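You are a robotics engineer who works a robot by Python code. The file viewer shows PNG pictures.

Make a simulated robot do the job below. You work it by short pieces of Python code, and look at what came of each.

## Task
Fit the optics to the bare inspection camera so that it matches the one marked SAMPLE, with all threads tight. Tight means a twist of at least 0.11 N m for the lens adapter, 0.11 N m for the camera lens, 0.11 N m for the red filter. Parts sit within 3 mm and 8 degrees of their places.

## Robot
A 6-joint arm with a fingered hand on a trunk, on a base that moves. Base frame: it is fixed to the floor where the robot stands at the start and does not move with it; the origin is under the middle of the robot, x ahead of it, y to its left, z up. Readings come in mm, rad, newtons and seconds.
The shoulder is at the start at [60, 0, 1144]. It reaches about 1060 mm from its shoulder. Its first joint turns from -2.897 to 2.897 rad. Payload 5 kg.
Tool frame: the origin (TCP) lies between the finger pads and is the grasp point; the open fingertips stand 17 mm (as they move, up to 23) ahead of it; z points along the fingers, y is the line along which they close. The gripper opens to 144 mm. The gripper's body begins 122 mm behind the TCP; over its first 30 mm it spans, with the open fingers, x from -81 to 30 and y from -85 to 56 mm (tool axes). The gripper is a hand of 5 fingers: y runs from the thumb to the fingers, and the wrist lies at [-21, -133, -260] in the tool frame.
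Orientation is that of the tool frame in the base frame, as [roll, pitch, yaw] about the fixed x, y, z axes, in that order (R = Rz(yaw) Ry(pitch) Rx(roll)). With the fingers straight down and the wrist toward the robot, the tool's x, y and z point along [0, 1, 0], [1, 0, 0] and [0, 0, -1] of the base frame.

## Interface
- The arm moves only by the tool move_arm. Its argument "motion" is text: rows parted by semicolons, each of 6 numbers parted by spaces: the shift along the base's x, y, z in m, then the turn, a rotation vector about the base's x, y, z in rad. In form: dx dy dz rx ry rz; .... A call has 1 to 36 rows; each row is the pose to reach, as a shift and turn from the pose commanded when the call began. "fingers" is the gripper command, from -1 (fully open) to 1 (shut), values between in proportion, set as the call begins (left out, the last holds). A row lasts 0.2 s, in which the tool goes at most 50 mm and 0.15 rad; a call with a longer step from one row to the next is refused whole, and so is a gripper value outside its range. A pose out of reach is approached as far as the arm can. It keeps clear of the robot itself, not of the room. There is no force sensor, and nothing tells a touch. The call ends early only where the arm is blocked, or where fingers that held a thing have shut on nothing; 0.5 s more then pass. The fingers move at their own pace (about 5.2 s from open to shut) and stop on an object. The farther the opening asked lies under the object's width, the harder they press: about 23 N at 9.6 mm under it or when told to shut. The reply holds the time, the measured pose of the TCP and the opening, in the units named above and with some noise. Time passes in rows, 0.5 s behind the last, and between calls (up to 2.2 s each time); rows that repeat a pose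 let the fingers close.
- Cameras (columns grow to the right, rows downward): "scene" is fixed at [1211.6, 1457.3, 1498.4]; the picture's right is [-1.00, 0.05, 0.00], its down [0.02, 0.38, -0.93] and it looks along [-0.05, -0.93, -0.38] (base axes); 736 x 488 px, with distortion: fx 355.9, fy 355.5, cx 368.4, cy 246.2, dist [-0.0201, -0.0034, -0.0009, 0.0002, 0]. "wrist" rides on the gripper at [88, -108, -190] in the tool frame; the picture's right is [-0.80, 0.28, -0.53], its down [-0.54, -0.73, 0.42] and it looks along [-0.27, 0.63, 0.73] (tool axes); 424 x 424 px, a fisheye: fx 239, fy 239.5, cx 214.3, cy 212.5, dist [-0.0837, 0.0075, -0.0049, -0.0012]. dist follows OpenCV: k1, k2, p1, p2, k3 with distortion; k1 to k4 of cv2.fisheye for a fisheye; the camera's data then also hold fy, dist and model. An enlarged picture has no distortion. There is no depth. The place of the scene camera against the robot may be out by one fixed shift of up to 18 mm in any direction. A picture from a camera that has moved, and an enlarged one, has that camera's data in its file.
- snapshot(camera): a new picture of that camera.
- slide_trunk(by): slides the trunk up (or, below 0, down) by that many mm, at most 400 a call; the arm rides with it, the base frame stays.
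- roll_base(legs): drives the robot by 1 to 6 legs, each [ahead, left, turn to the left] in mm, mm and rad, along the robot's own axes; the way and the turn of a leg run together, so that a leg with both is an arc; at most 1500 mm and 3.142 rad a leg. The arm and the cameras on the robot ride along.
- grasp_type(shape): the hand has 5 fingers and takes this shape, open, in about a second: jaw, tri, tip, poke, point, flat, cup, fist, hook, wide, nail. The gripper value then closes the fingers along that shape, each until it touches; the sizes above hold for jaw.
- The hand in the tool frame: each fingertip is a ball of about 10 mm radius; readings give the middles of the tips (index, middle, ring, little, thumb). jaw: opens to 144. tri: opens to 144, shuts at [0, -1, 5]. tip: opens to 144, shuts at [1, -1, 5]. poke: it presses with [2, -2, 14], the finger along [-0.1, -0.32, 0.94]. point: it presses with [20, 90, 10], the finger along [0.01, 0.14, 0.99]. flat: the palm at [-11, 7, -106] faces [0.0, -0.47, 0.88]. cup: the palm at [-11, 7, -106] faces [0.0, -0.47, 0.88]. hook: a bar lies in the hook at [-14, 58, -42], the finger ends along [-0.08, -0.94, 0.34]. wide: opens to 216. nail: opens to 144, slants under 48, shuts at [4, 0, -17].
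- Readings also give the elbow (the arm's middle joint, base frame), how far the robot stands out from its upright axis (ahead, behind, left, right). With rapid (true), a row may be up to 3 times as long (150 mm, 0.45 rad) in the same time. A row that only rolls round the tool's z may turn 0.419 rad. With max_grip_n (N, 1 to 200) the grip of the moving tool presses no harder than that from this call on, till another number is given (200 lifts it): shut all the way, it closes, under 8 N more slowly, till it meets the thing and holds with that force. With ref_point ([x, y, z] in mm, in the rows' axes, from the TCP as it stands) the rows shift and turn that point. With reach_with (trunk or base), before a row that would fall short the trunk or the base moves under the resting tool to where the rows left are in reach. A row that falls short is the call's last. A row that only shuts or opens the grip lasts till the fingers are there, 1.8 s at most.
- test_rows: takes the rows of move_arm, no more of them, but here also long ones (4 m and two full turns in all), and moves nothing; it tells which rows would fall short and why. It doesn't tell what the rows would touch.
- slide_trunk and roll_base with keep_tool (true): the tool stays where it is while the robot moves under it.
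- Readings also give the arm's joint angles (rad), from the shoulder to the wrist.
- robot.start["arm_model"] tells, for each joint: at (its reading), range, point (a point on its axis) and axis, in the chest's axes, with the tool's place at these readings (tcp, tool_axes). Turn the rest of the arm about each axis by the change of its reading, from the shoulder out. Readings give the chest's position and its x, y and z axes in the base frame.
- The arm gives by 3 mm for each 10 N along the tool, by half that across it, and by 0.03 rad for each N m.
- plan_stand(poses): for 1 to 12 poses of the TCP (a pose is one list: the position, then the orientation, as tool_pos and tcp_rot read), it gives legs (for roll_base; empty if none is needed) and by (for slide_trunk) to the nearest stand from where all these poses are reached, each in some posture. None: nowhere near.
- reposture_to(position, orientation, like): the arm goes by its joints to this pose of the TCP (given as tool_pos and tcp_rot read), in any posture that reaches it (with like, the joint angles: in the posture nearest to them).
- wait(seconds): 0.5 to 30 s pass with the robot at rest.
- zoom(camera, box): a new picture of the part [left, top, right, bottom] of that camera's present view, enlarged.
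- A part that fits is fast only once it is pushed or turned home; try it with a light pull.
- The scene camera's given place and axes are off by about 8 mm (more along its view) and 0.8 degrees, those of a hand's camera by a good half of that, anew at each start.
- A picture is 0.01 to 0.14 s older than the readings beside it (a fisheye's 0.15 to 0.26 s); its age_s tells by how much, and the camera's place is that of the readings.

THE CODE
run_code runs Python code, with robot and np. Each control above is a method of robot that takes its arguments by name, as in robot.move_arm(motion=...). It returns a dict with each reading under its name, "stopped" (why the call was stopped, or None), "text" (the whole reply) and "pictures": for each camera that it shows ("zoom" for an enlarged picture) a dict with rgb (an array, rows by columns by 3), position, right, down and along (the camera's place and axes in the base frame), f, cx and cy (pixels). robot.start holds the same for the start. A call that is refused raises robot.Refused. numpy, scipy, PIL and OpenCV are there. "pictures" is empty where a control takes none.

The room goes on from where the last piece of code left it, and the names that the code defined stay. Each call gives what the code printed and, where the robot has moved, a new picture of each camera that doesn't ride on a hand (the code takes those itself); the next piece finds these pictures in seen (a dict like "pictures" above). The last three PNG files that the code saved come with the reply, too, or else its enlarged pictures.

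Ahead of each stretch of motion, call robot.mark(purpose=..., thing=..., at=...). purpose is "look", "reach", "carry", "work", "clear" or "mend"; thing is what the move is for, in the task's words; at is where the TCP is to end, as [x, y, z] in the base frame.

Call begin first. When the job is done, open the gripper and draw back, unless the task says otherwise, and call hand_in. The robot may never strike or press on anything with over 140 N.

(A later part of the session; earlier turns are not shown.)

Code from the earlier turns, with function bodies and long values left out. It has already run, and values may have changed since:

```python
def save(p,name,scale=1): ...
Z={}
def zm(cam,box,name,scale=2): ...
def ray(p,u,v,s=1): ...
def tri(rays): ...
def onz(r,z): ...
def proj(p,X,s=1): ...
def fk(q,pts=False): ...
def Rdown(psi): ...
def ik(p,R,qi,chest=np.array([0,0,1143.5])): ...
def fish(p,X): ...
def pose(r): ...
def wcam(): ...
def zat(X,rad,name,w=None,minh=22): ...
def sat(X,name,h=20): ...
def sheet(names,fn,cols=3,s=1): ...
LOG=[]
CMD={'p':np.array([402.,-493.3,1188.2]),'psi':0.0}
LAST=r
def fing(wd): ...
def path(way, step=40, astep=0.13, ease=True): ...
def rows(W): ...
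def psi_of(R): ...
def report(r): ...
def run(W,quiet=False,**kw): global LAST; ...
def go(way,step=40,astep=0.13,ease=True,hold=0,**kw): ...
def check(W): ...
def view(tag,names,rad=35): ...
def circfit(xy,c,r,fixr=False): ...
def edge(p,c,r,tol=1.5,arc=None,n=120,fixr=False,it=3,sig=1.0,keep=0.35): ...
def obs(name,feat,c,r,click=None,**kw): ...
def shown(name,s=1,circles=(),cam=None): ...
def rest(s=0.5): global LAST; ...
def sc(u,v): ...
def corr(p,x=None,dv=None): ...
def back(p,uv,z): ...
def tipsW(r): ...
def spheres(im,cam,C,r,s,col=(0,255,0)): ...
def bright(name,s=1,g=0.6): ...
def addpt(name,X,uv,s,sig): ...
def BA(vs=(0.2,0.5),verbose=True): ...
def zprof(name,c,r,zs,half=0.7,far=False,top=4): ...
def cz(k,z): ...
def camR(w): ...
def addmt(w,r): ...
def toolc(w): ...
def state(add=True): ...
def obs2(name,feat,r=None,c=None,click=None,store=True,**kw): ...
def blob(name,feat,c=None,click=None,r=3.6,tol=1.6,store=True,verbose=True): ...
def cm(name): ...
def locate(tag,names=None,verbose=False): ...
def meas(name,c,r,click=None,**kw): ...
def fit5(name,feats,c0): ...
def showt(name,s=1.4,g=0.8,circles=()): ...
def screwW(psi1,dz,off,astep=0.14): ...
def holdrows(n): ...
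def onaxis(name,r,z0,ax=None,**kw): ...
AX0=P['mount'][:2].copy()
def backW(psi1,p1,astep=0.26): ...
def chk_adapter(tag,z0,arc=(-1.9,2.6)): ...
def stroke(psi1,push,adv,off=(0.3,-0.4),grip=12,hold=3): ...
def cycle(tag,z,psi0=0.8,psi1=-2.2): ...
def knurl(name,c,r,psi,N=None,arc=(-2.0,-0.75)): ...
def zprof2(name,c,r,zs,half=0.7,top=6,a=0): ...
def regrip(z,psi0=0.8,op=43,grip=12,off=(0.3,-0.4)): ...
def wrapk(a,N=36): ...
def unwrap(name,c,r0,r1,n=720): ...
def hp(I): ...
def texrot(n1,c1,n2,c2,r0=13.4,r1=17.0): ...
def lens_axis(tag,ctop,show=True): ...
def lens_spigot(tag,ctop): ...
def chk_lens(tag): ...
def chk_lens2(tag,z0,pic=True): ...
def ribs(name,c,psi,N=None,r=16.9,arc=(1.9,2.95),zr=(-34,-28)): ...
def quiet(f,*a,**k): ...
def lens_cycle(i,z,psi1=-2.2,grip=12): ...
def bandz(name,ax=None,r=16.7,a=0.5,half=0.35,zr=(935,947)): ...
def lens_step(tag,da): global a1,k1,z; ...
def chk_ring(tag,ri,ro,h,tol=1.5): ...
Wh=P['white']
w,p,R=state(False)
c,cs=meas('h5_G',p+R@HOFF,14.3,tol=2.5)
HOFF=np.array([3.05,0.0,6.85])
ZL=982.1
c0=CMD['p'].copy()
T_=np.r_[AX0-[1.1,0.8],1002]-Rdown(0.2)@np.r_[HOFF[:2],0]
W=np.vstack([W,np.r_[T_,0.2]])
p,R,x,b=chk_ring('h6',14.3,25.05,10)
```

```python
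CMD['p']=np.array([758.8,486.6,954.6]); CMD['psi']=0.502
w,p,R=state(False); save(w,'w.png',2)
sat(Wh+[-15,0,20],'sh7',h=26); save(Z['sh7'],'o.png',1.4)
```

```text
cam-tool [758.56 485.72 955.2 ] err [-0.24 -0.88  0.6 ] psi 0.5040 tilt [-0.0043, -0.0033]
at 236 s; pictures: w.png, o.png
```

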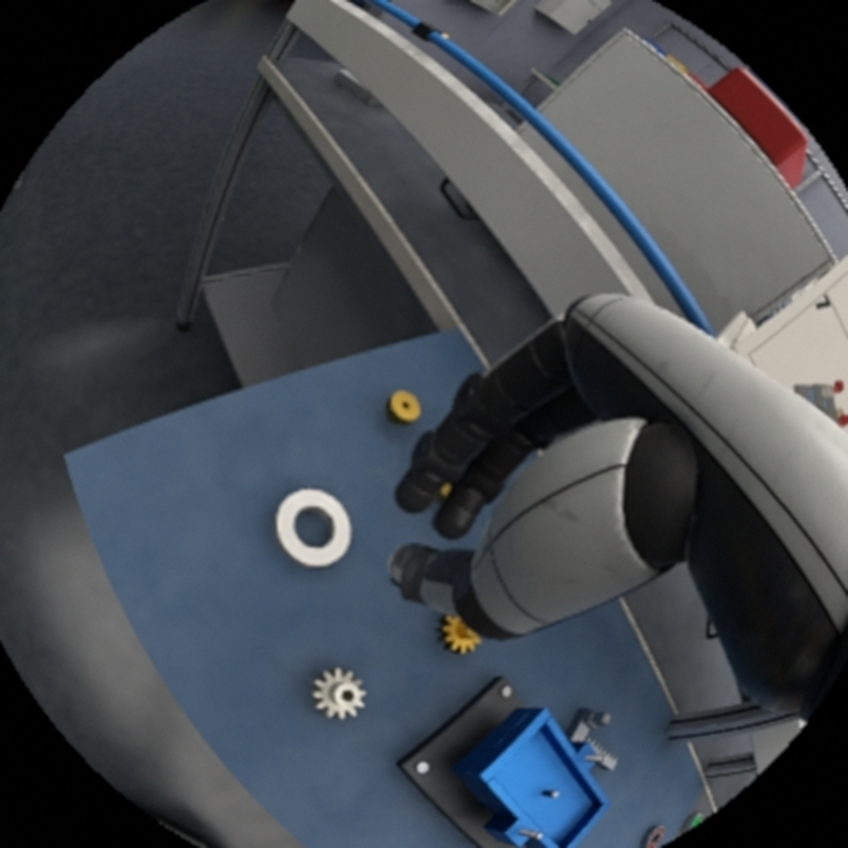

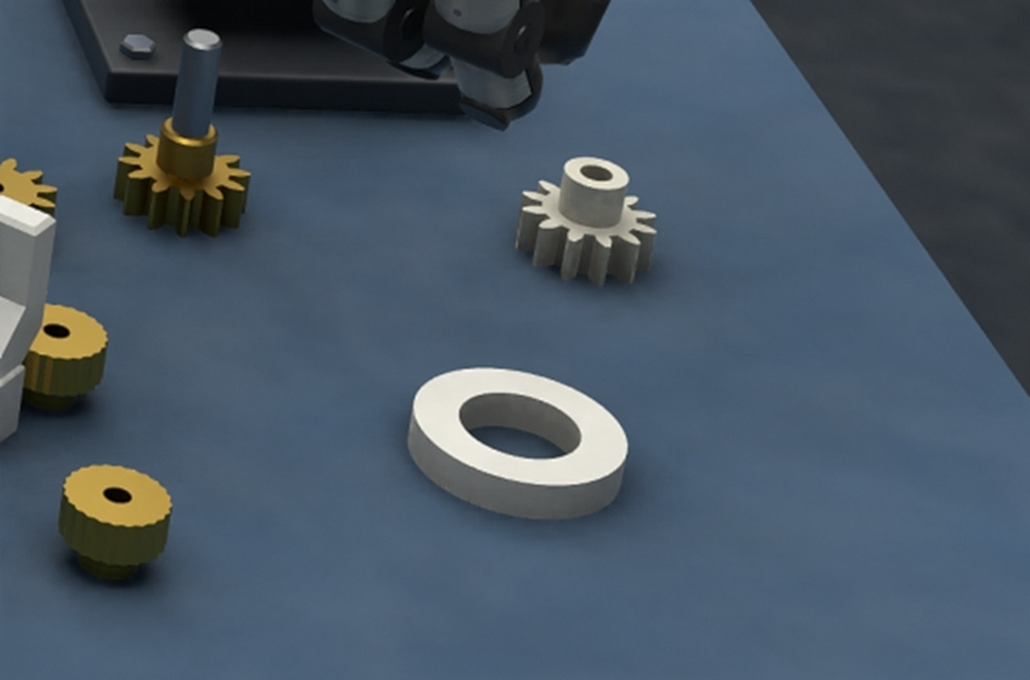

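```python
a,_=meas('sh1',[766,523.3,861.5],25.1,tol=2.5,keep=0.6); b_,_=meas('sh7',[0,0,861.5],25.1,click=sc(520,426),tol=2.5,keep=0.6); sh=b_-a; print(sh)
tgt=np.array([766.8,523.3,868.0])+Rdown(0.5)@[2.9,1.0+0.4,0]+sh; print(tgt)
robot.mark(purpose='mend',thing='white diffuser ring',at=[round(tgt[0]),round(tgt[1]),865])
W=path([(tgt+[0,0,45],0.5),(tgt+[0,0,20],0.5)],step=9)
W=np.vstack([W]+[np.r_[tgt+[0,0,dz],0.5] for dz in (12,4,0,0,0,0)]); print(len(W))
r=run(W,fingers=fing(63))
w,p,R=state(); zat(p-[0,0,6],42,'h8_G',w); c,cs=meas('h8_G',np.r_[p[:2],861.4],25.05,tol=3); print('in hand',R.T@(c-p),R.T@(cs-p))
sat(b_+[-5,0,10],'sh8',h=20); sheet([showt('h8_G',1.2,1),'sh8'],'o.png')
```

```text
sh1 at z [766.18 523.82 861.5 ] r 25.054 sd 0.07 frac 0.96 by size [765.35 522.11 860.31]
sh7 at z [753.46 518.97 861.5 ] r 25.049 sd 0.05 frac 1.00 by size [752.51 517.06 860.17]
[-12.714  -4.844   0.   ]
[753.924 521.672 868.   ]
16
t 239.2 pos [753.7 521.9 868.1] err [-0.2  0.2  0.1] psi 0.503 (cmd 0.500) tilt [-0.004 -0.003] w 61.8 stopped None
   tips [[12.3, 41.0, 6.5], [-11.6, 41.9, 5.7], [-0.1, -43.9, 4.9]] q [-0.641, 1.143, 0.0, 0.826, -0.318, 0.623, 0.086] chest [2.1, 2.7, 1143.3]
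  cam-tool [754.61 521.58 868.52] err [ 0.68 -0.09  0.52] psi 0.5044 tilt [-0.003, -0.0012]
h8_G at z [754.22 521.09 861.4 ] r 25.026 sd 0.02 frac 1.00 by size [754.35 521.07 861.22]
in hand [-0.242 -0.551  7.121] [-0.326 -0.453  7.305]
at 239 s; pictures: scene, o.png
```

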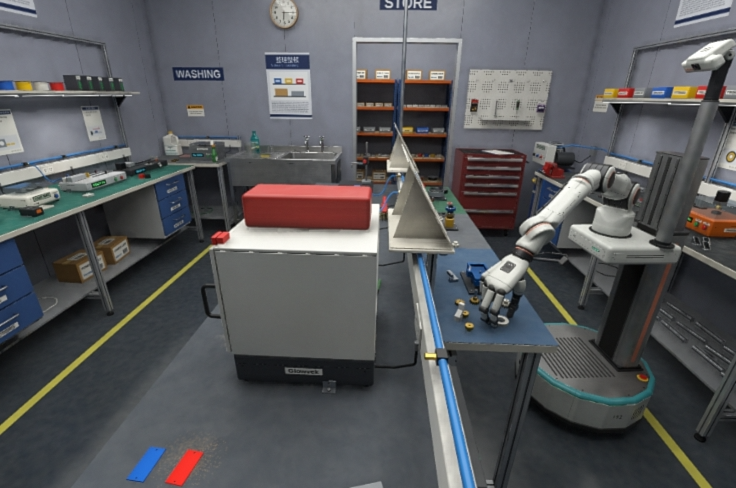

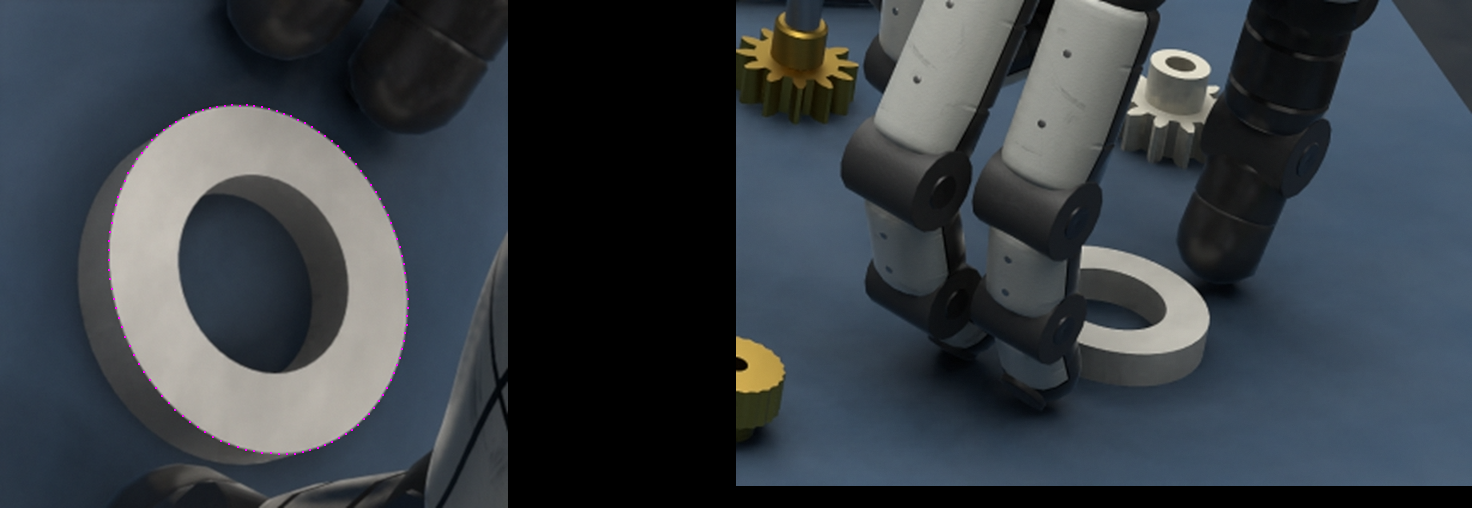

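```python
r=go([(CMD['p']+[0,0,-5],0.5)],step=2.5,hold=3,fingers=fing(55))
w,p,R=state(); zat(p-[0,0,6],42,'h9_G',w); c,cs=meas('h9_G',np.r_[p[:2],861.4],25.05,tol=3); print('in hand',R.T@(c-p),R.T@(cs-p))
sat(b_+[-5,0,10],'sh9',h=20); sheet([showt('h9_G',1.2,1),'sh9'],'o.png')
```

```text
t 240.7 pos [754.3 521.4 867.2] err [ 0.4 -0.3  4.2] psi 0.503 (cmd 0.500) tilt [-0.003 -0.   ] w 49.3 stopped None
   tips [[11.9, 36.2, 6.3], [-11.9, 35.9, 6.0], [0.2, -33.8, 3.6]] q [-0.639, 1.15, 0.0, 0.82, -0.314, 0.62, 0.086] chest [1.9, 2.5, 1143.3]
  cam-tool [755.5  523.13 867.74] err [1.58 1.45 4.74] psi 0.5037 tilt [-0.0023, 0.0012]
h9_G at z [758.82 524.27 861.4 ] r 25.084 sd 0.05 frac 0.90 by size [758.64 524.3  861.66]
in hand [-0.617  3.466  6.337] [-0.499  3.324  6.08 ]
at 241 s; pictures: scene, o.png
```

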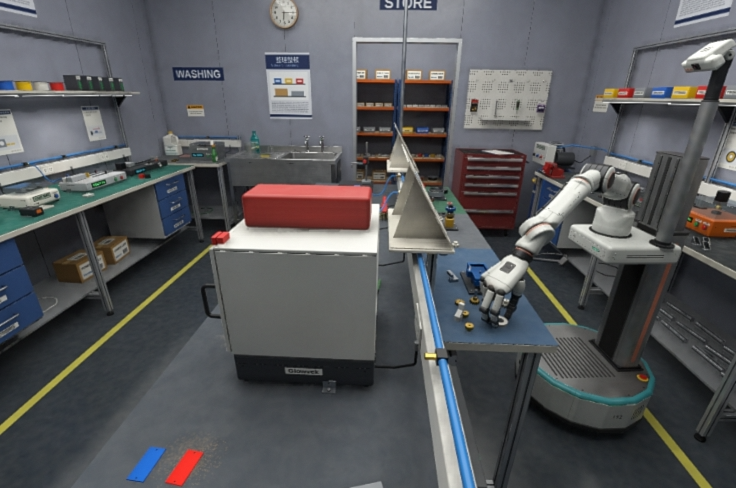

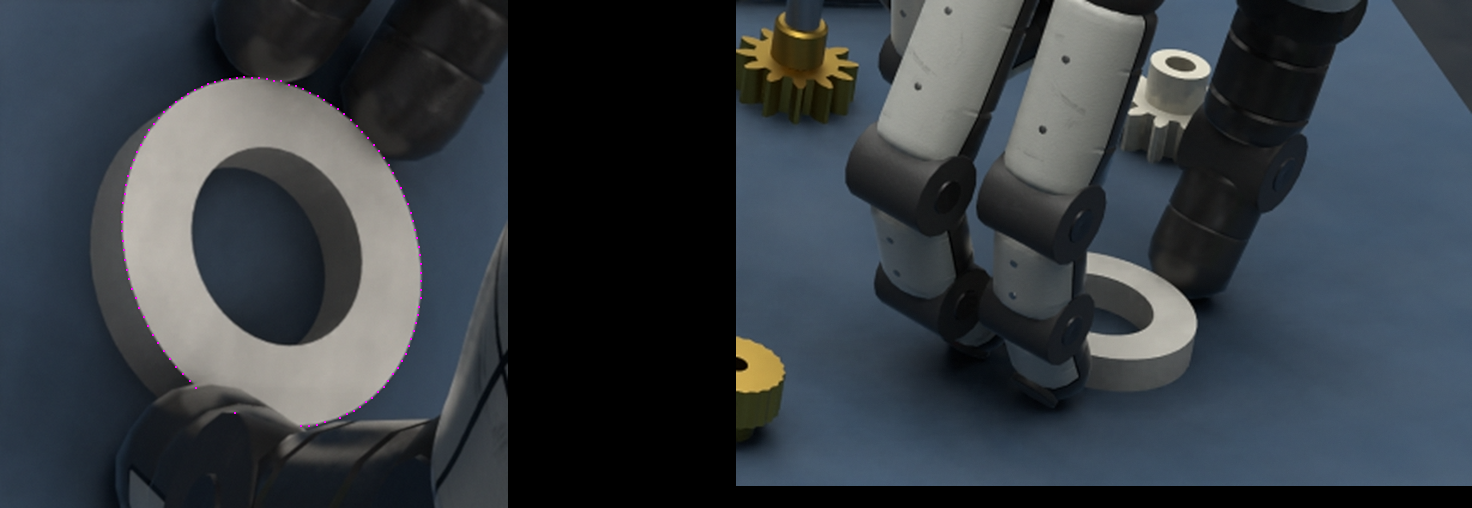

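```python
T=tipsW(LAST); print(T)
sat(T[2]-[0,0,5],'sh9t',h=9); sat((T[0]+T[1])/2-[0,0,5],'sh9f',h=9)
sheet([bright('sh9f',1,0.55),bright('sh9t',1,0.55)],'o.png')
bright('sw17b',4,0.55).crop((1150,750,2050,1350)).save('o2.png')
ft=np.array([np.array(l[1]['fingertips'])[[0,1,4]] for l in LOG if 40<l[1]['width']<70]); print(ft[:,:,2].mean(0),len(ft))
```

```text
[[780.257 549.279 860.818]
 [791.472 528.285 861.095]
 [724.584 505.274 863.688]]
[5.856 5.485 4.232] 41
at 241 s; pictures: o.png, o2.png
```

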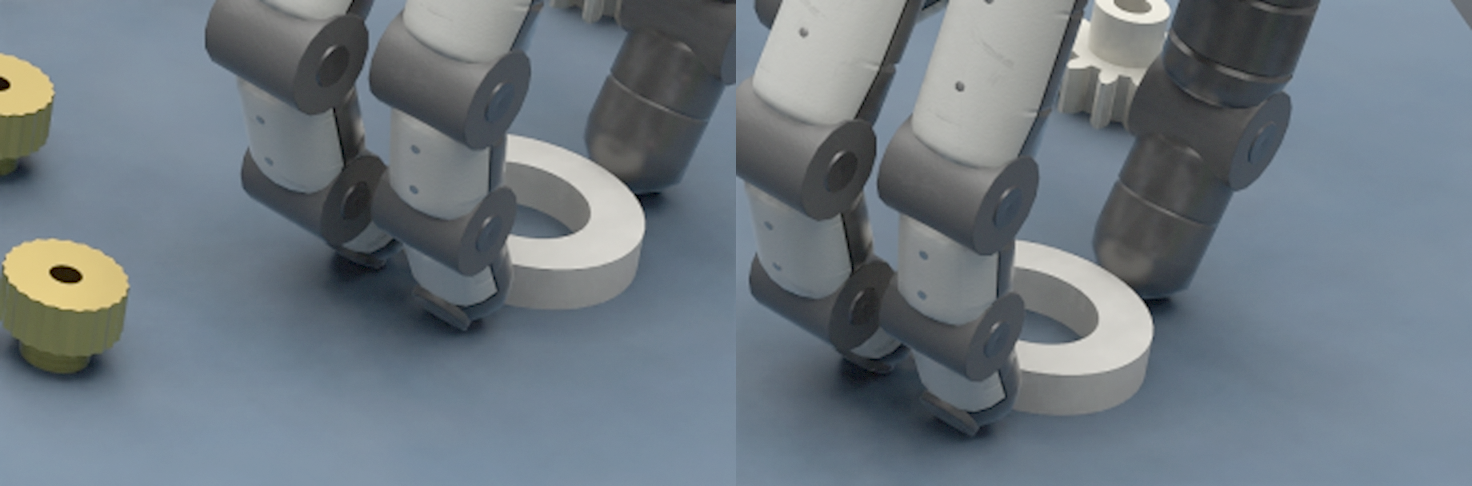

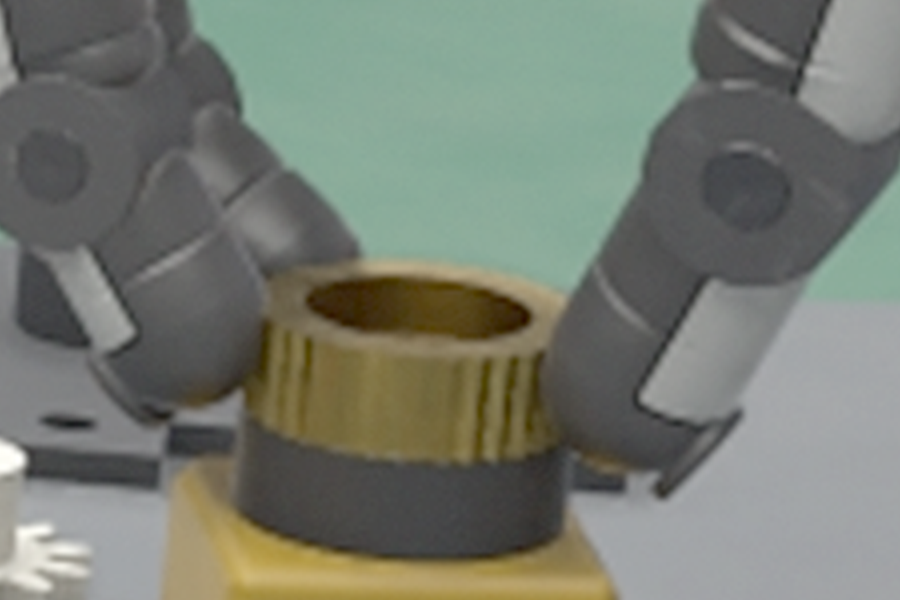

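```python
r=go([(CMD['p']+[0,0,3.0]+Rdown(0.5)@[-0.5,3.0,0],0.5)],hold=3,fingers=fing(58))
def inhand(tag,c0=None,tol=2.5,pic=True):
    w,p,R=quiet(state,False); zat(p-[0,0,6],42,tag+'_G',w); c,cs=meas(tag+'_G',p+R@HOFF,14.3,tol=tol); meas(tag+'_G',c,25.05,tol=0.9,keep=0.3); x=fit5(tag+'_G',[(14.3,0,1),(25.05,0,1)],c)
    print('in hand',R.T@(c-p),R.T@(x[:3]-p),'tilt in hand',(R.T@np.r_[x[3:],1])[:2])
    if pic: sat(p+[-5,0,0],'s'+tag,h=20); sheet([showt(tag+'_G',1.2,1),'s'+tag],'o.png')
    return p,R,x
HOFF=np.array([0,0.3,6.3]); p,R,x=inhand('h10')
```

```text
t 241.9 pos [755.9 522.5 867.7] err [-0.9 -0.2  1.7] psi 0.503 (cmd 0.500) tilt [-0.003 -0.   ] w 58.2 stopped None
   tips [[11.8, 39.8, 6.6], [-12.6, 39.8, 5.3], [-0.5, -39.5, 4.1]] q [-0.639, 1.155, 0.0, 0.806, -0.316, 0.628, 0.08] chest [1.9, 2.5, 1143.3]
h10_G at z [758.97 523.54 861.04] r 14.288 sd 0.01 frac 1.00 by size [759.08 523.52 860.88]
h10_G at z [758.99 523.55 861.04] r 25.060 sd 0.03 frac 1.00 by size [758.94 523.56 861.11]
h10_G 5dof [759.02 523.53 860.97] tilt [-0.0015, -0.0011] rms 0.023
in hand [0.211 1.805 6.3  ] [0.175 1.851 6.373] tilt in hand [ 0.    -0.002]
at 242 s; pictures: scene, o.png
```

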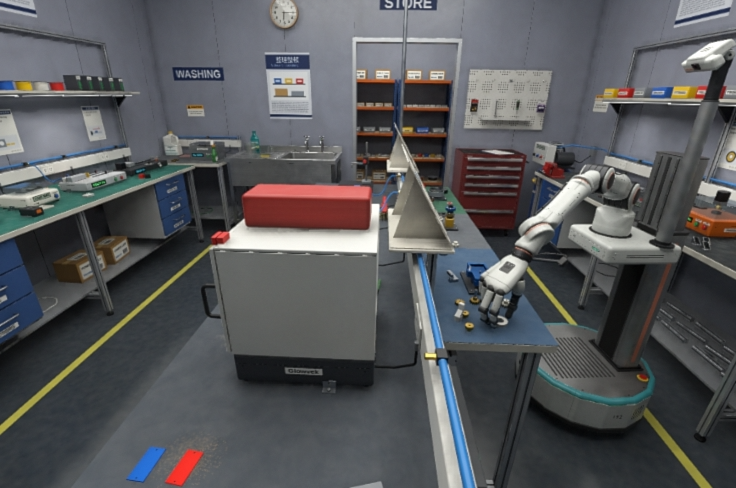

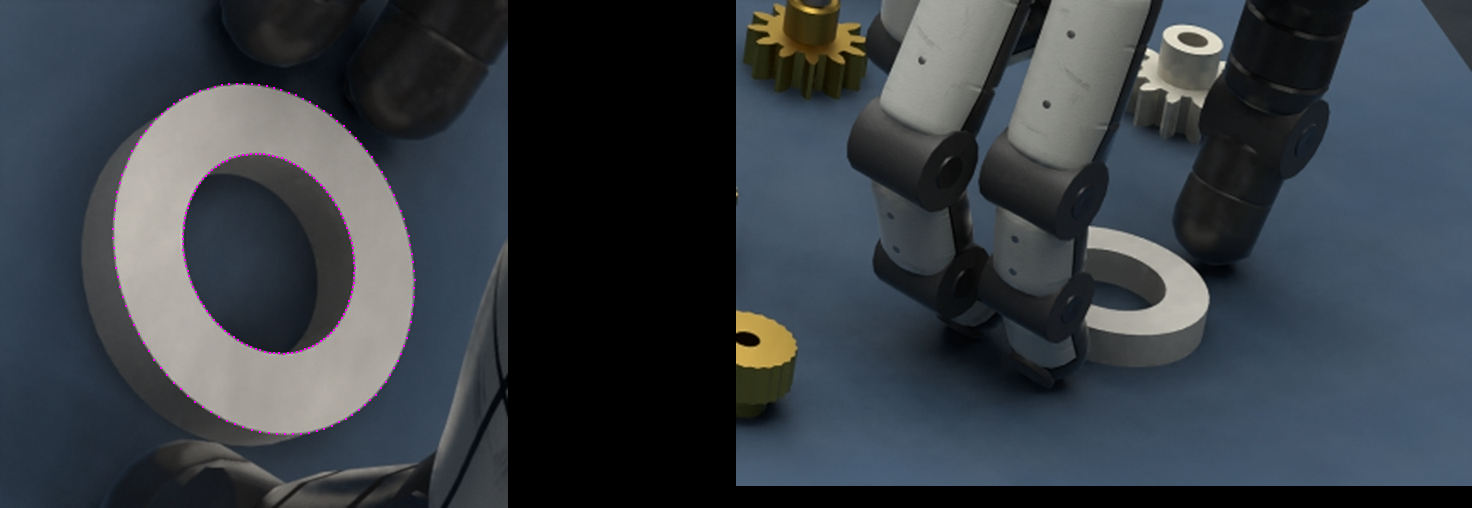

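```python
r=run(holdrows(3),fingers=1,max_grip_n=4.5)
HOFF=np.array([0,1.0,6.3]); p,R,x=inhand('h11')
```

```text
t 243.5 pos [756.  522.8 867.4] err [-0.8  0.1  1.4] psi 0.501 (cmd 0.500) tilt [-0.006 -0.002] w 42.1 stopped None
   tips [[12.2, 29.1, 5.3], [-11.9, 29.4, 5.5], [-0.2, -34.0, 4.2]] q [-0.639, 1.161, 0.0, 0.798, -0.316, 0.637, 0.077] chest [2.0, 2.6, 1143.3]
h11_G at z [756.85 522.18 860.45] r 14.282 sd 0.01 frac 1.00 by size [757.02 522.15 860.21]
h11_G at z [756.87 522.2  860.45] r 25.038 sd 0.05 frac 0.72 by size [756.94 522.18 860.36]
h11_G 5dof [756.89 522.18 860.41] tilt [0.0013, 0.0] rms 0.033
in hand [-0.607 -0.581  6.308] [-0.629 -0.55   6.349] tilt in hand [ 0.001 -0.004]
at 244 s; pictures: scene, o.png
```

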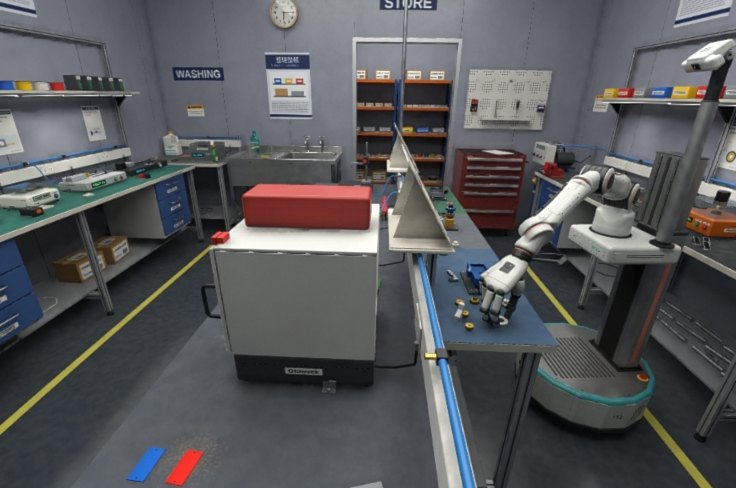

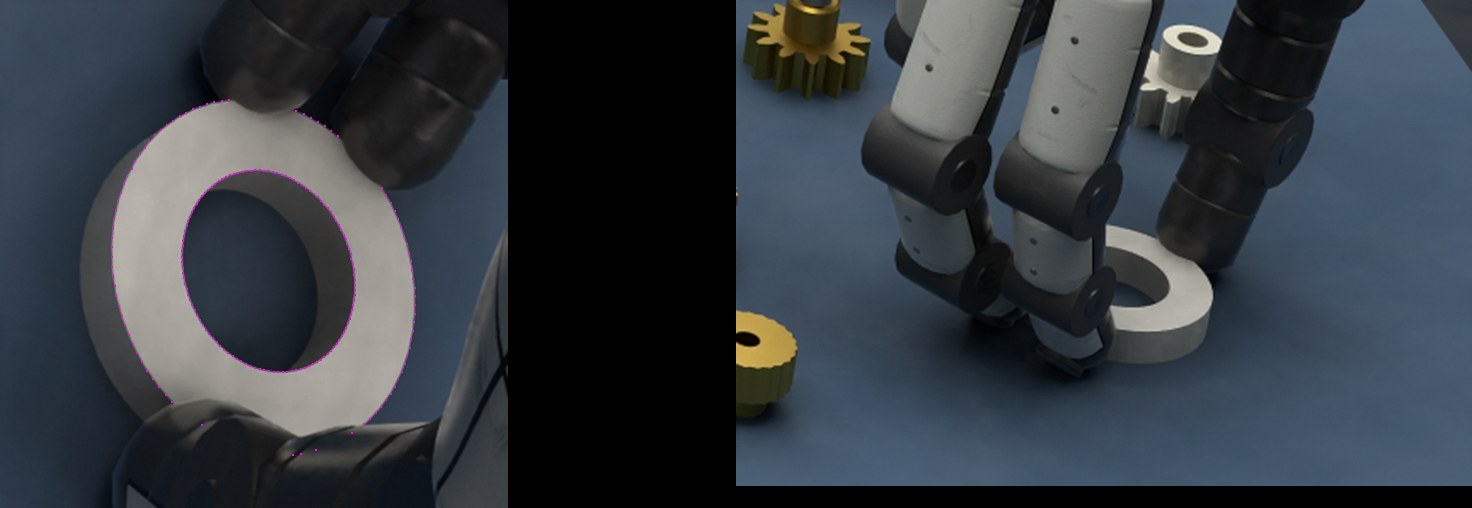

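```python
HOFF=np.array([-0.6,-0.55,6.35])
robot.mark(purpose='carry',thing='white diffuser ring',at=[701,-368,988])
c0=CMD['p'].copy()
r=run(np.array([np.r_[c0+d,0.5] for d in ([0,0,3],[0,0,6],[-2,-14,8],[-4,-32,9],[-4,-32,9])]))
p,R,x=inhand('h12')
```

```text
t 244.9 pos [753.4 490.4 874.9] err [ 0.6 -0.3 -0.1] psi 0.503 (cmd 0.500) tilt [-0.004 -0.003] w 42.1 stopped None
   tips [[12.2, 29.1, 5.3], [-11.9, 29.4, 5.5], [-0.2, -34.0, 4.2]] q [-0.606, 1.054, 0.0, 0.976, -0.271, 0.548, 0.061] chest [2.2, 2.6, 1143.3]
h12_G at z [752.8  489.31 868.24] r 14.292 sd 0.04 frac 1.00 by size [752.87 489.29 868.12]
h12_G at z [752.84 489.36 868.24] r 25.027 sd 0.07 frac 0.72 by size [752.96 489.33 868.06]
h12_G 5dof [752.9  489.28 868.09] tilt [-0.0045, -0.0089] rms 0.036
in hand [-0.472 -0.791  6.351] [-0.543 -0.716  6.498] tilt in hand [-0.005 -0.011]
at 245 s; pictures: scene, o.png
```

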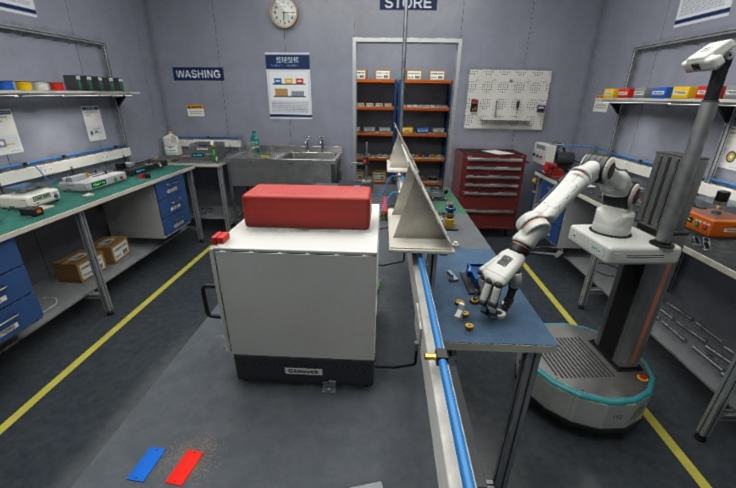

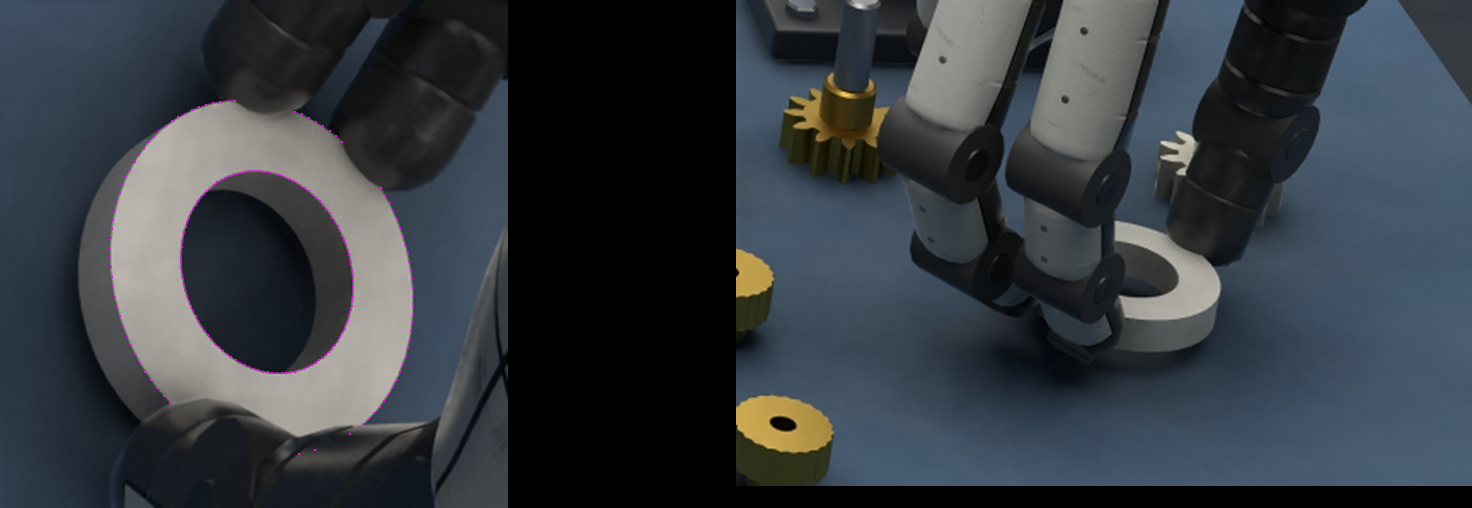

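```python
from scipy.interpolate import BSpline
def smooth(way,vmax=26,acc=4.0):
    A=np.array([np.r_[CMD['p'],CMD['psi']]]+[np.r_[np.asarray(p,float),a] for p,a in way]); k=min(2,len(A)-1)
    kn=np.r_[[0]*k,np.linspace(0,1,len(A)-k+1),[1]*k]; C=BSpline(kn,A,k)(np.linspace(0,1,1500))
    S=np.r_[0,np.cumsum(np.maximum(np.linalg.norm(np.diff(C[:,:3],axis=0),axis=1),np.abs(np.diff(C[:,3]))*vmax/0.14))]
    for n in range(1,200):
        i=np.arange(1,n+1); v=np.minimum(vmax,np.minimum(i*acc,(n+1-i)*acc))
        if v.sum()>=S[-1]: break
    s=np.cumsum(v)/v.sum()*S[-1]; return np.stack([np.interp(s,S,C[:,j]) for j in range(4)],1)
c0=CMD['p'].copy()
W=smooth([(c0+[0,0,25],0.5),(c0+[-2,-8,80],0.5),([742,390,958],0.5),([715,160,958],0.5),([708,90,950],0.5)]); print(len(W)); print(W[:10].round(0))
r=run(W)
if not r['stopped']: p,R,x=inhand('h13')
```

```text
24
[[753. 491. 879.   0.]
 [753. 490. 887.   0.]
 [753. 490. 898.   1.]
 [752. 488. 914.   0.]
 [752. 485. 933.   0.]
 [750. 470. 949.   0.]
 [747. 446. 956.   0.]
 [745. 421. 957.   0.]
 [742. 396. 957.   0.]
 [740. 371. 958.   0.]]
t 250.7 pos [709.3  90.6 951.7] err [1.3 0.6 1.7] psi 0.501 (cmd 0.500) tilt [-0.004 -0.001] w 41.9 stopped None
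   tips [[12.2, 29.1, 5.3], [-11.9, 29.4, 5.5], [-0.2, -34.0, 4.2]] q [-0.012, 0.478, 0.0, 1.772, 0.649, 0.483, -1.253] chest [1.2, 0.4, 1144.0]
h13_G at z [707.64  89.8  945.05] r 14.320 sd 0.04 frac 1.00 by size [707.46  89.84 945.31]
h13_G at z [707.66  89.82 945.05] r 25.035 sd 0.06 frac 0.70 by size [707.74  89.8  944.93]
h13_G 5dof [707.66  89.79 945.02] tilt [-0.0042, -0.0078] rms 0.034
in hand [-0.482 -0.802  6.351] [-0.507 -0.793  6.382] tilt in hand [-0.005 -0.012]
at 251 s; pictures: scene, o.png
```

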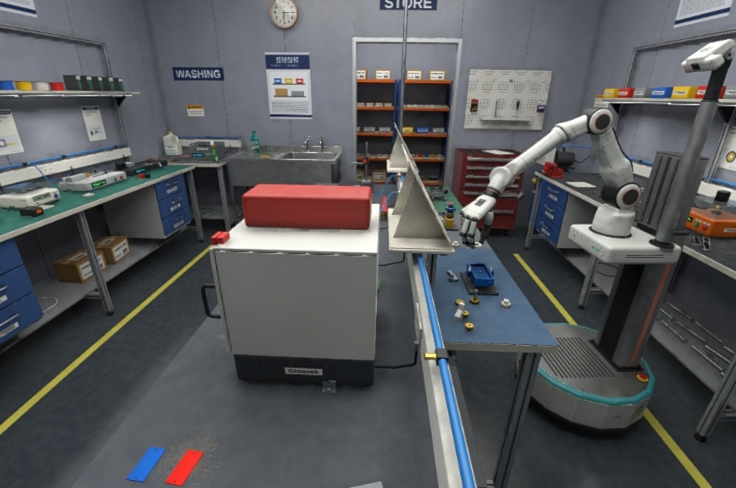

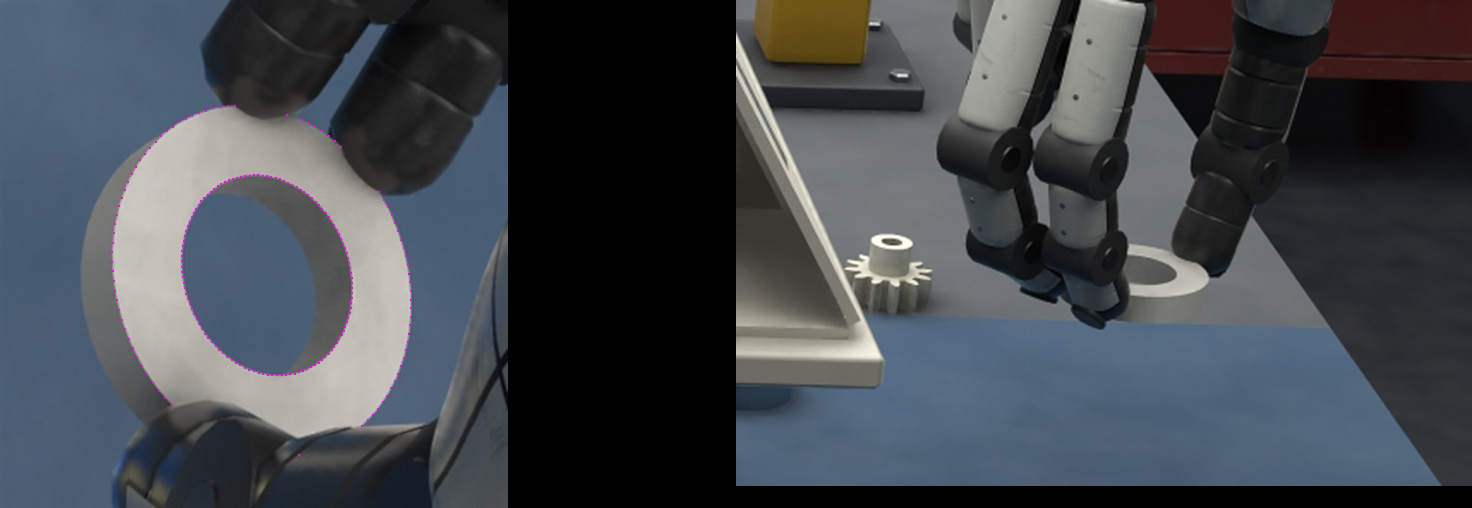

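```python
HOFF=np.array([-0.5,-0.78,6.4])
T_=np.r_[AX0-[1.1,0.8],1003]-Rdown(0.2)@np.r_[HOFF[:2],0]
W=smooth([([703,-120,960],0.45),(T_+[0,110,20],0.25),(T_+[0,0,22],0.2),(T_,0.2)]); print(len(W)); print(W[-9:].round(0))
r=run(np.vstack([W]+[W[-1:]]*3))
if not r['stopped']: p,R,x,b=chk_ring('h14',14.3,25.05,10)
```

```text
24
[[ 701. -244. 1012.    0.]
 [ 700. -269. 1019.    0.]
 [ 700. -294. 1023.    0.]
 [ 700. -318. 1024.    0.]
 [ 700. -338. 1023.    0.]
 [ 700. -353. 1020.    0.]
 [ 700. -364. 1014.    0.]
 [ 700. -368. 1007.    0.]
 [ 700. -368. 1003.    0.]]
t 256.6 pos [ 700.1 -368.3 1002.9] err [-0.2 -0.2 -0.1] psi 0.199 (cmd 0.200) tilt [-0.003  0.001] w 41.1 stopped None
   tips [[12.2, 29.1, 5.3], [-11.9, 29.4, 5.5], [1.5, -33.0, 3.4]] q [0.681, 0.728, 0.0, 1.225, 0.391, 1.004, -1.504] chest [1.6, -1.0, 1143.4]
locate h14 ['bolt@A', 'bolt@B', 'bolt@C', 'gear', 'green'] cost 2.0 dv [ 0.96 -0.03 -0.93  0.04 -0.71  1.09]
   true tool [ 701.37 -368.21 1003.43] err [ 1.1  -0.15  0.43] dpsi -0.0011 tilt [-0.0016, 0.0002]
h14_G at z [ 700.58 -368.42  997.03] r 14.301 sd 0.05 frac 0.99 by size [ 700.57 -368.42  997.05]
h14_G at z [ 700.54 -368.46  997.03] r 25.111 sd 0.07 frac 0.63 by size [ 700.26 -368.3   997.5 ]
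h14_G 5dof [ 700.89 -368.58  996.5 ] tilt [-0.0053, 0.0107] rms 0.038
in hand [-0.27 -0.54  6.93] bottom rel [ 0.24 -0.78  4.4 ]
at 257 s; pictures: scene, o.png
```

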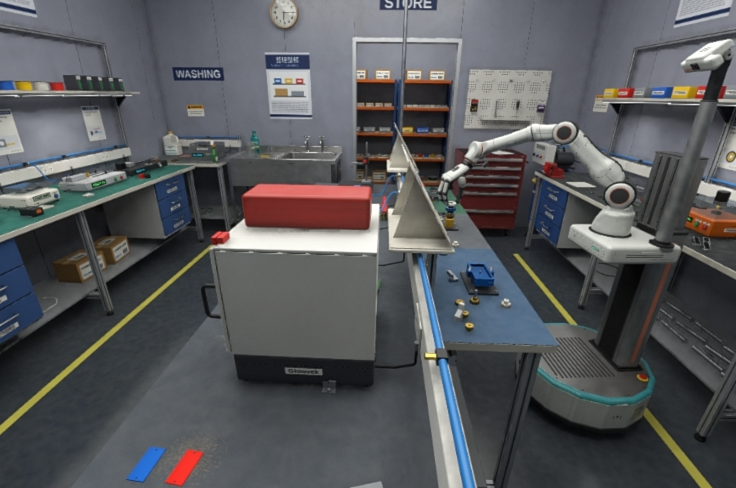

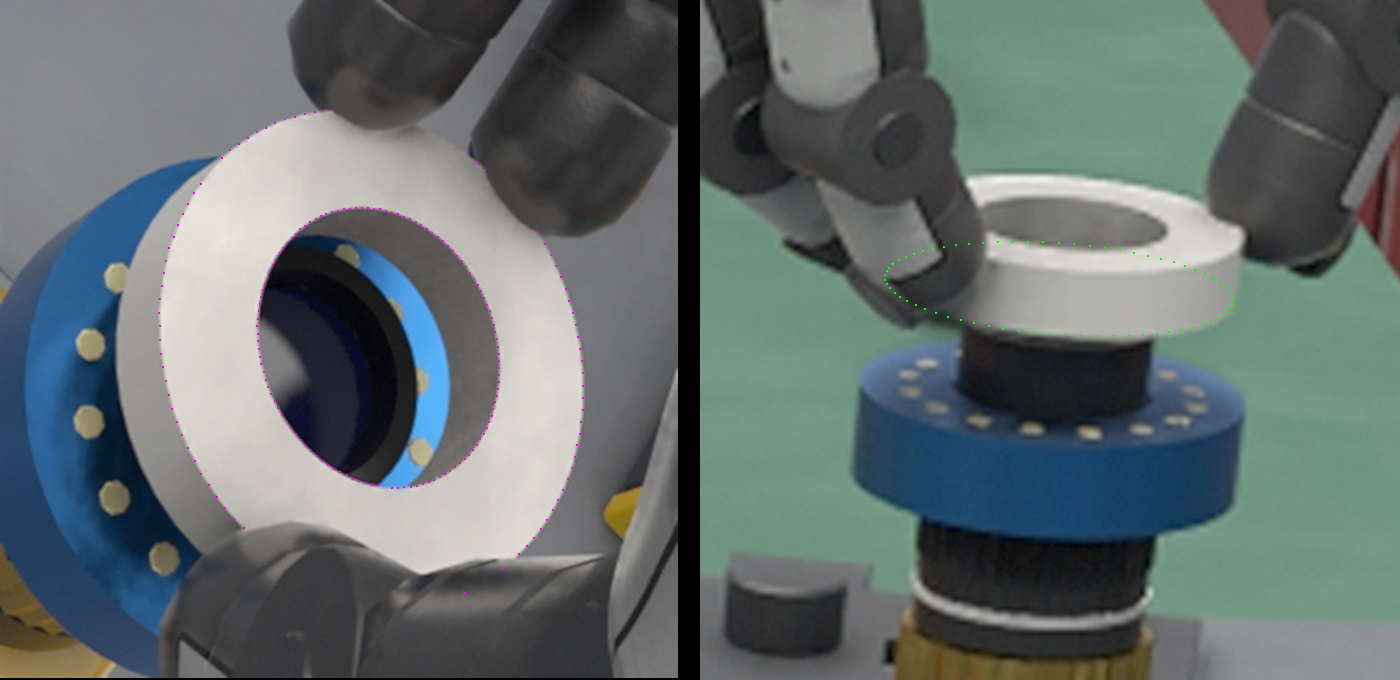

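```python
HOFF=np.array([-0.2,-0.65,6.7])
r=go([(CMD['p']+[0,0,-3.3],0.2)],hold=3)
p,R,x,b=chk_ring('h15',14.3,25.05,10)
d=AX0-b[:2]; c0=CMD['p'].copy(); h=b[2]-ZL
if np.linalg.norm(d)<1.0 and not r['stopped']:
    r=run(np.array([np.r_[c0+[d[0],d[1],-dz],0.2] for dz in (h*0.4,h+0.5,h+2.6,h+2.6,h+2.6)]))
    p,R,x,b=chk_ring('h16',14.3,25.05,10)
```

```text
t 257.6 pos [ 701.  -367.5 1000.2] err [0.7 0.6 0.5] psi 0.199 (cmd 0.200) tilt [-0.003  0.001] w 41.0 stopped None
   tips [[12.2, 29.1, 5.3], [-11.9, 29.4, 5.5], [1.5, -33.0, 3.4]] q [0.679, 0.73, 0.0, 1.23, 0.398, 0.995, -1.508] chest [1.6, -1.0, 1143.4]
locate h15 ['bolt@A', 'bolt@B', 'bolt@C', 'gear', 'green'] cost 2.4 dv [ 0.86 -0.67 -0.71  0.02 -0.98 -1.49]
   true tool [ 701.55 -367.07 1000.2 ] err [1.28 0.99 0.5 ] dpsi -0.0008 tilt [-0.0018, 0.0005]
h15_G at z [ 700.94 -367.3   993.5 ] r 14.313 sd 0.06 frac 0.99 by size [ 700.83 -367.24  993.67]
h15_G at z [ 700.9  -367.35  993.5 ] r 25.124 sd 0.08 frac 0.65 by size [ 700.56 -367.16  994.06]
h15_G 5dof [ 701.17 -367.42  993.09] tilt [-0.0051, 0.0113] rms 0.049
in hand [-0.27 -0.43  7.1 ] bottom rel [0.51 0.38 0.99]
t 258.7 pos [ 700.1 -367.3  997.7] err [0.3 1.1 1.6] psi 0.199 (cmd 0.200) tilt [-0.003  0.001] w 40.9 stopped None
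   tips [[12.2, 29.1, 5.3], [-11.7, 30.1, 6.2], [0.4, -33.9, 5.4]] q [0.681, 0.731, 0.0, 1.236, 0.403, 0.99, -1.513] chest [1.6, -0.9, 1143.4]
locate h16 ['bolt@A', 'bolt@B', 'bolt@C', 'gear'] cost 1.9 dv [ 1.02 -0.14  0.64  0.48 -0.83 -0.89]
   true tool [ 700.62 -367.74  997.22] err [0.86 0.71 1.11] dpsi -0.0004 tilt [-0.0005, 0.0007]
h16_G at z [ 700.07 -368.06  990.52] r 14.215 sd 0.04 frac 1.00 by size [ 700.77 -368.45  989.37]
h16_G at z [ 700.09 -368.03  990.52] r 24.871 sd 0.07 frac 0.65 by size [ 700.93 -368.5   989.15]
h16_G 5dof [ 700.51 -368.31  989.82] tilt [0.003, -0.0081] rms 0.047
in hand [-0.54 -0.22  7.4 ] bottom rel [-0.23 -0.32 -2.28]
at 259 s; pictures: scene, o.png
```

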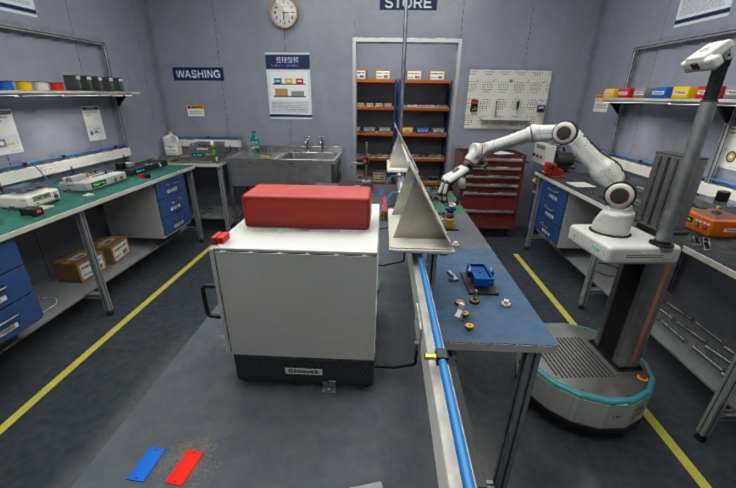

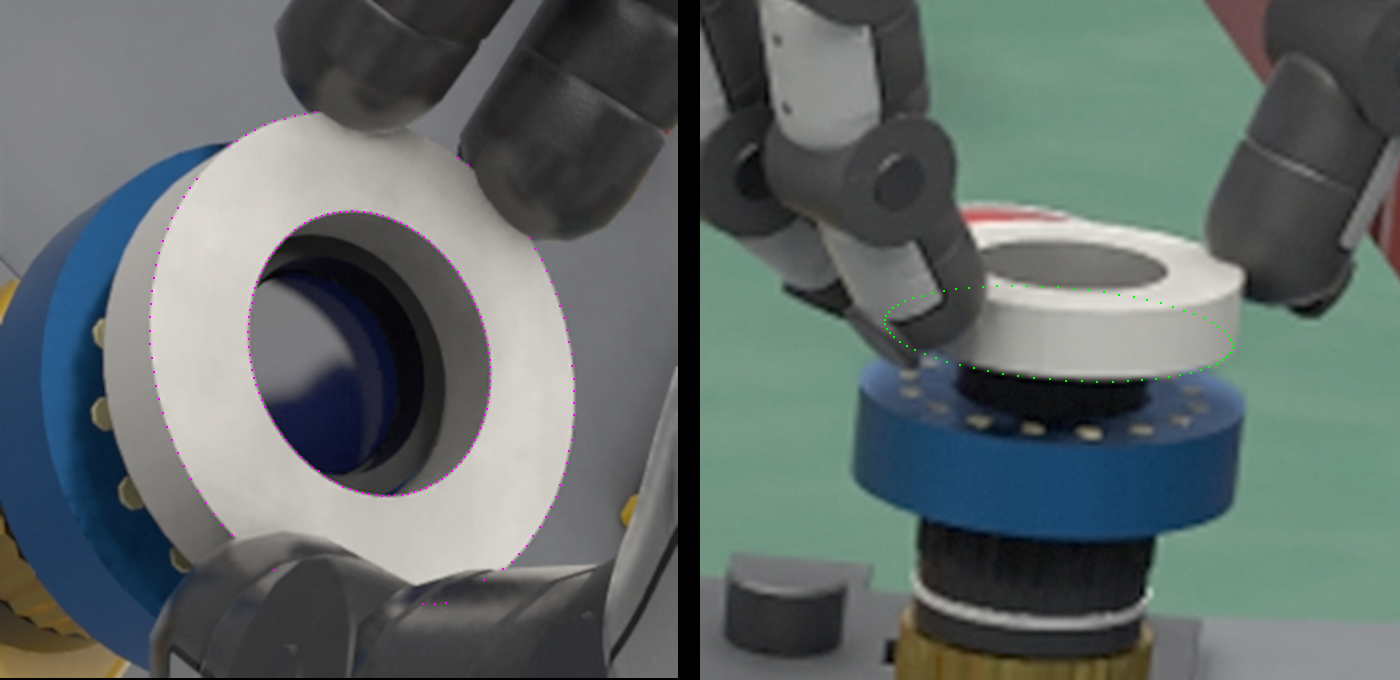

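```python
r=go([(CMD['p']+[0.1,0.15,-(b[2]-971.4)-2.3],0.2)],step=3.0,hold=2)
HOFF=np.array([-0.3,-0.4,6.8])
p,R,x,b=chk_ring('h17',14.3,25.05,10); onaxis('h17_G',25.05,981.4,tol=1);onaxis('h17_G',11.25,982,tol=0.8)
```

```text
t 260.2 pos [ 700.2 -367.1  986.3] err [0.3 1.2 0.9] psi 0.199 (cmd 0.200) tilt [-0.001 -0.   ] w 40.9 stopped None
   tips [[12.2, 29.1, 5.3], [-11.7, 30.1, 6.2], [0.4, -33.9, 5.4]] q [0.681, 0.742, 0.0, 1.243, 0.419, 0.972, -1.522] chest [1.4, -0.9, 1143.4]
locate h17 ['bolt@A', 'bolt@B', 'bolt@C', 'gear'] cost 1.9 dv [ 1.08  0.65  0.32  0.54 -1.01  1.2 ]
   true tool [ 701.3  -367.41  987.37] err [1.45 0.88 1.98] dpsi -0.0014 tilt [-0.0011, -0.0001]
h17_G at z [ 701.26 -368.14  980.57] r 14.478 sd 0.11 frac 1.00 by size [ 699.83 -367.33  982.92]
h17_G at z [ 701.03 -368.06  980.57] r 25.075 sd 0.05 frac 0.64 by size [ 700.91 -367.99  980.76]
h17_G 5dof [ 700.74 -367.86  981.26] tilt [-0.011, -0.0065] rms 0.147
in hand [-0.33 -0.64  6.11] bottom rel [  0.14   0.12 -10.84]
h17_G at z [ 700.52 -367.77  981.4 ] r 24.967 sd 0.07 frac 0.66 by size [ 700.91 -367.99  980.77]
   on axis z 981.07 lateral miss 0.03
h17_G at z [ 700.92 -367.8   982.  ] r 11.276 sd 0.05 frac 0.93 by size [ 700.65 -367.65  982.44]
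   on axis z 982.19 lateral miss 0.21
at 260 s; pictures: scene, o.png
```

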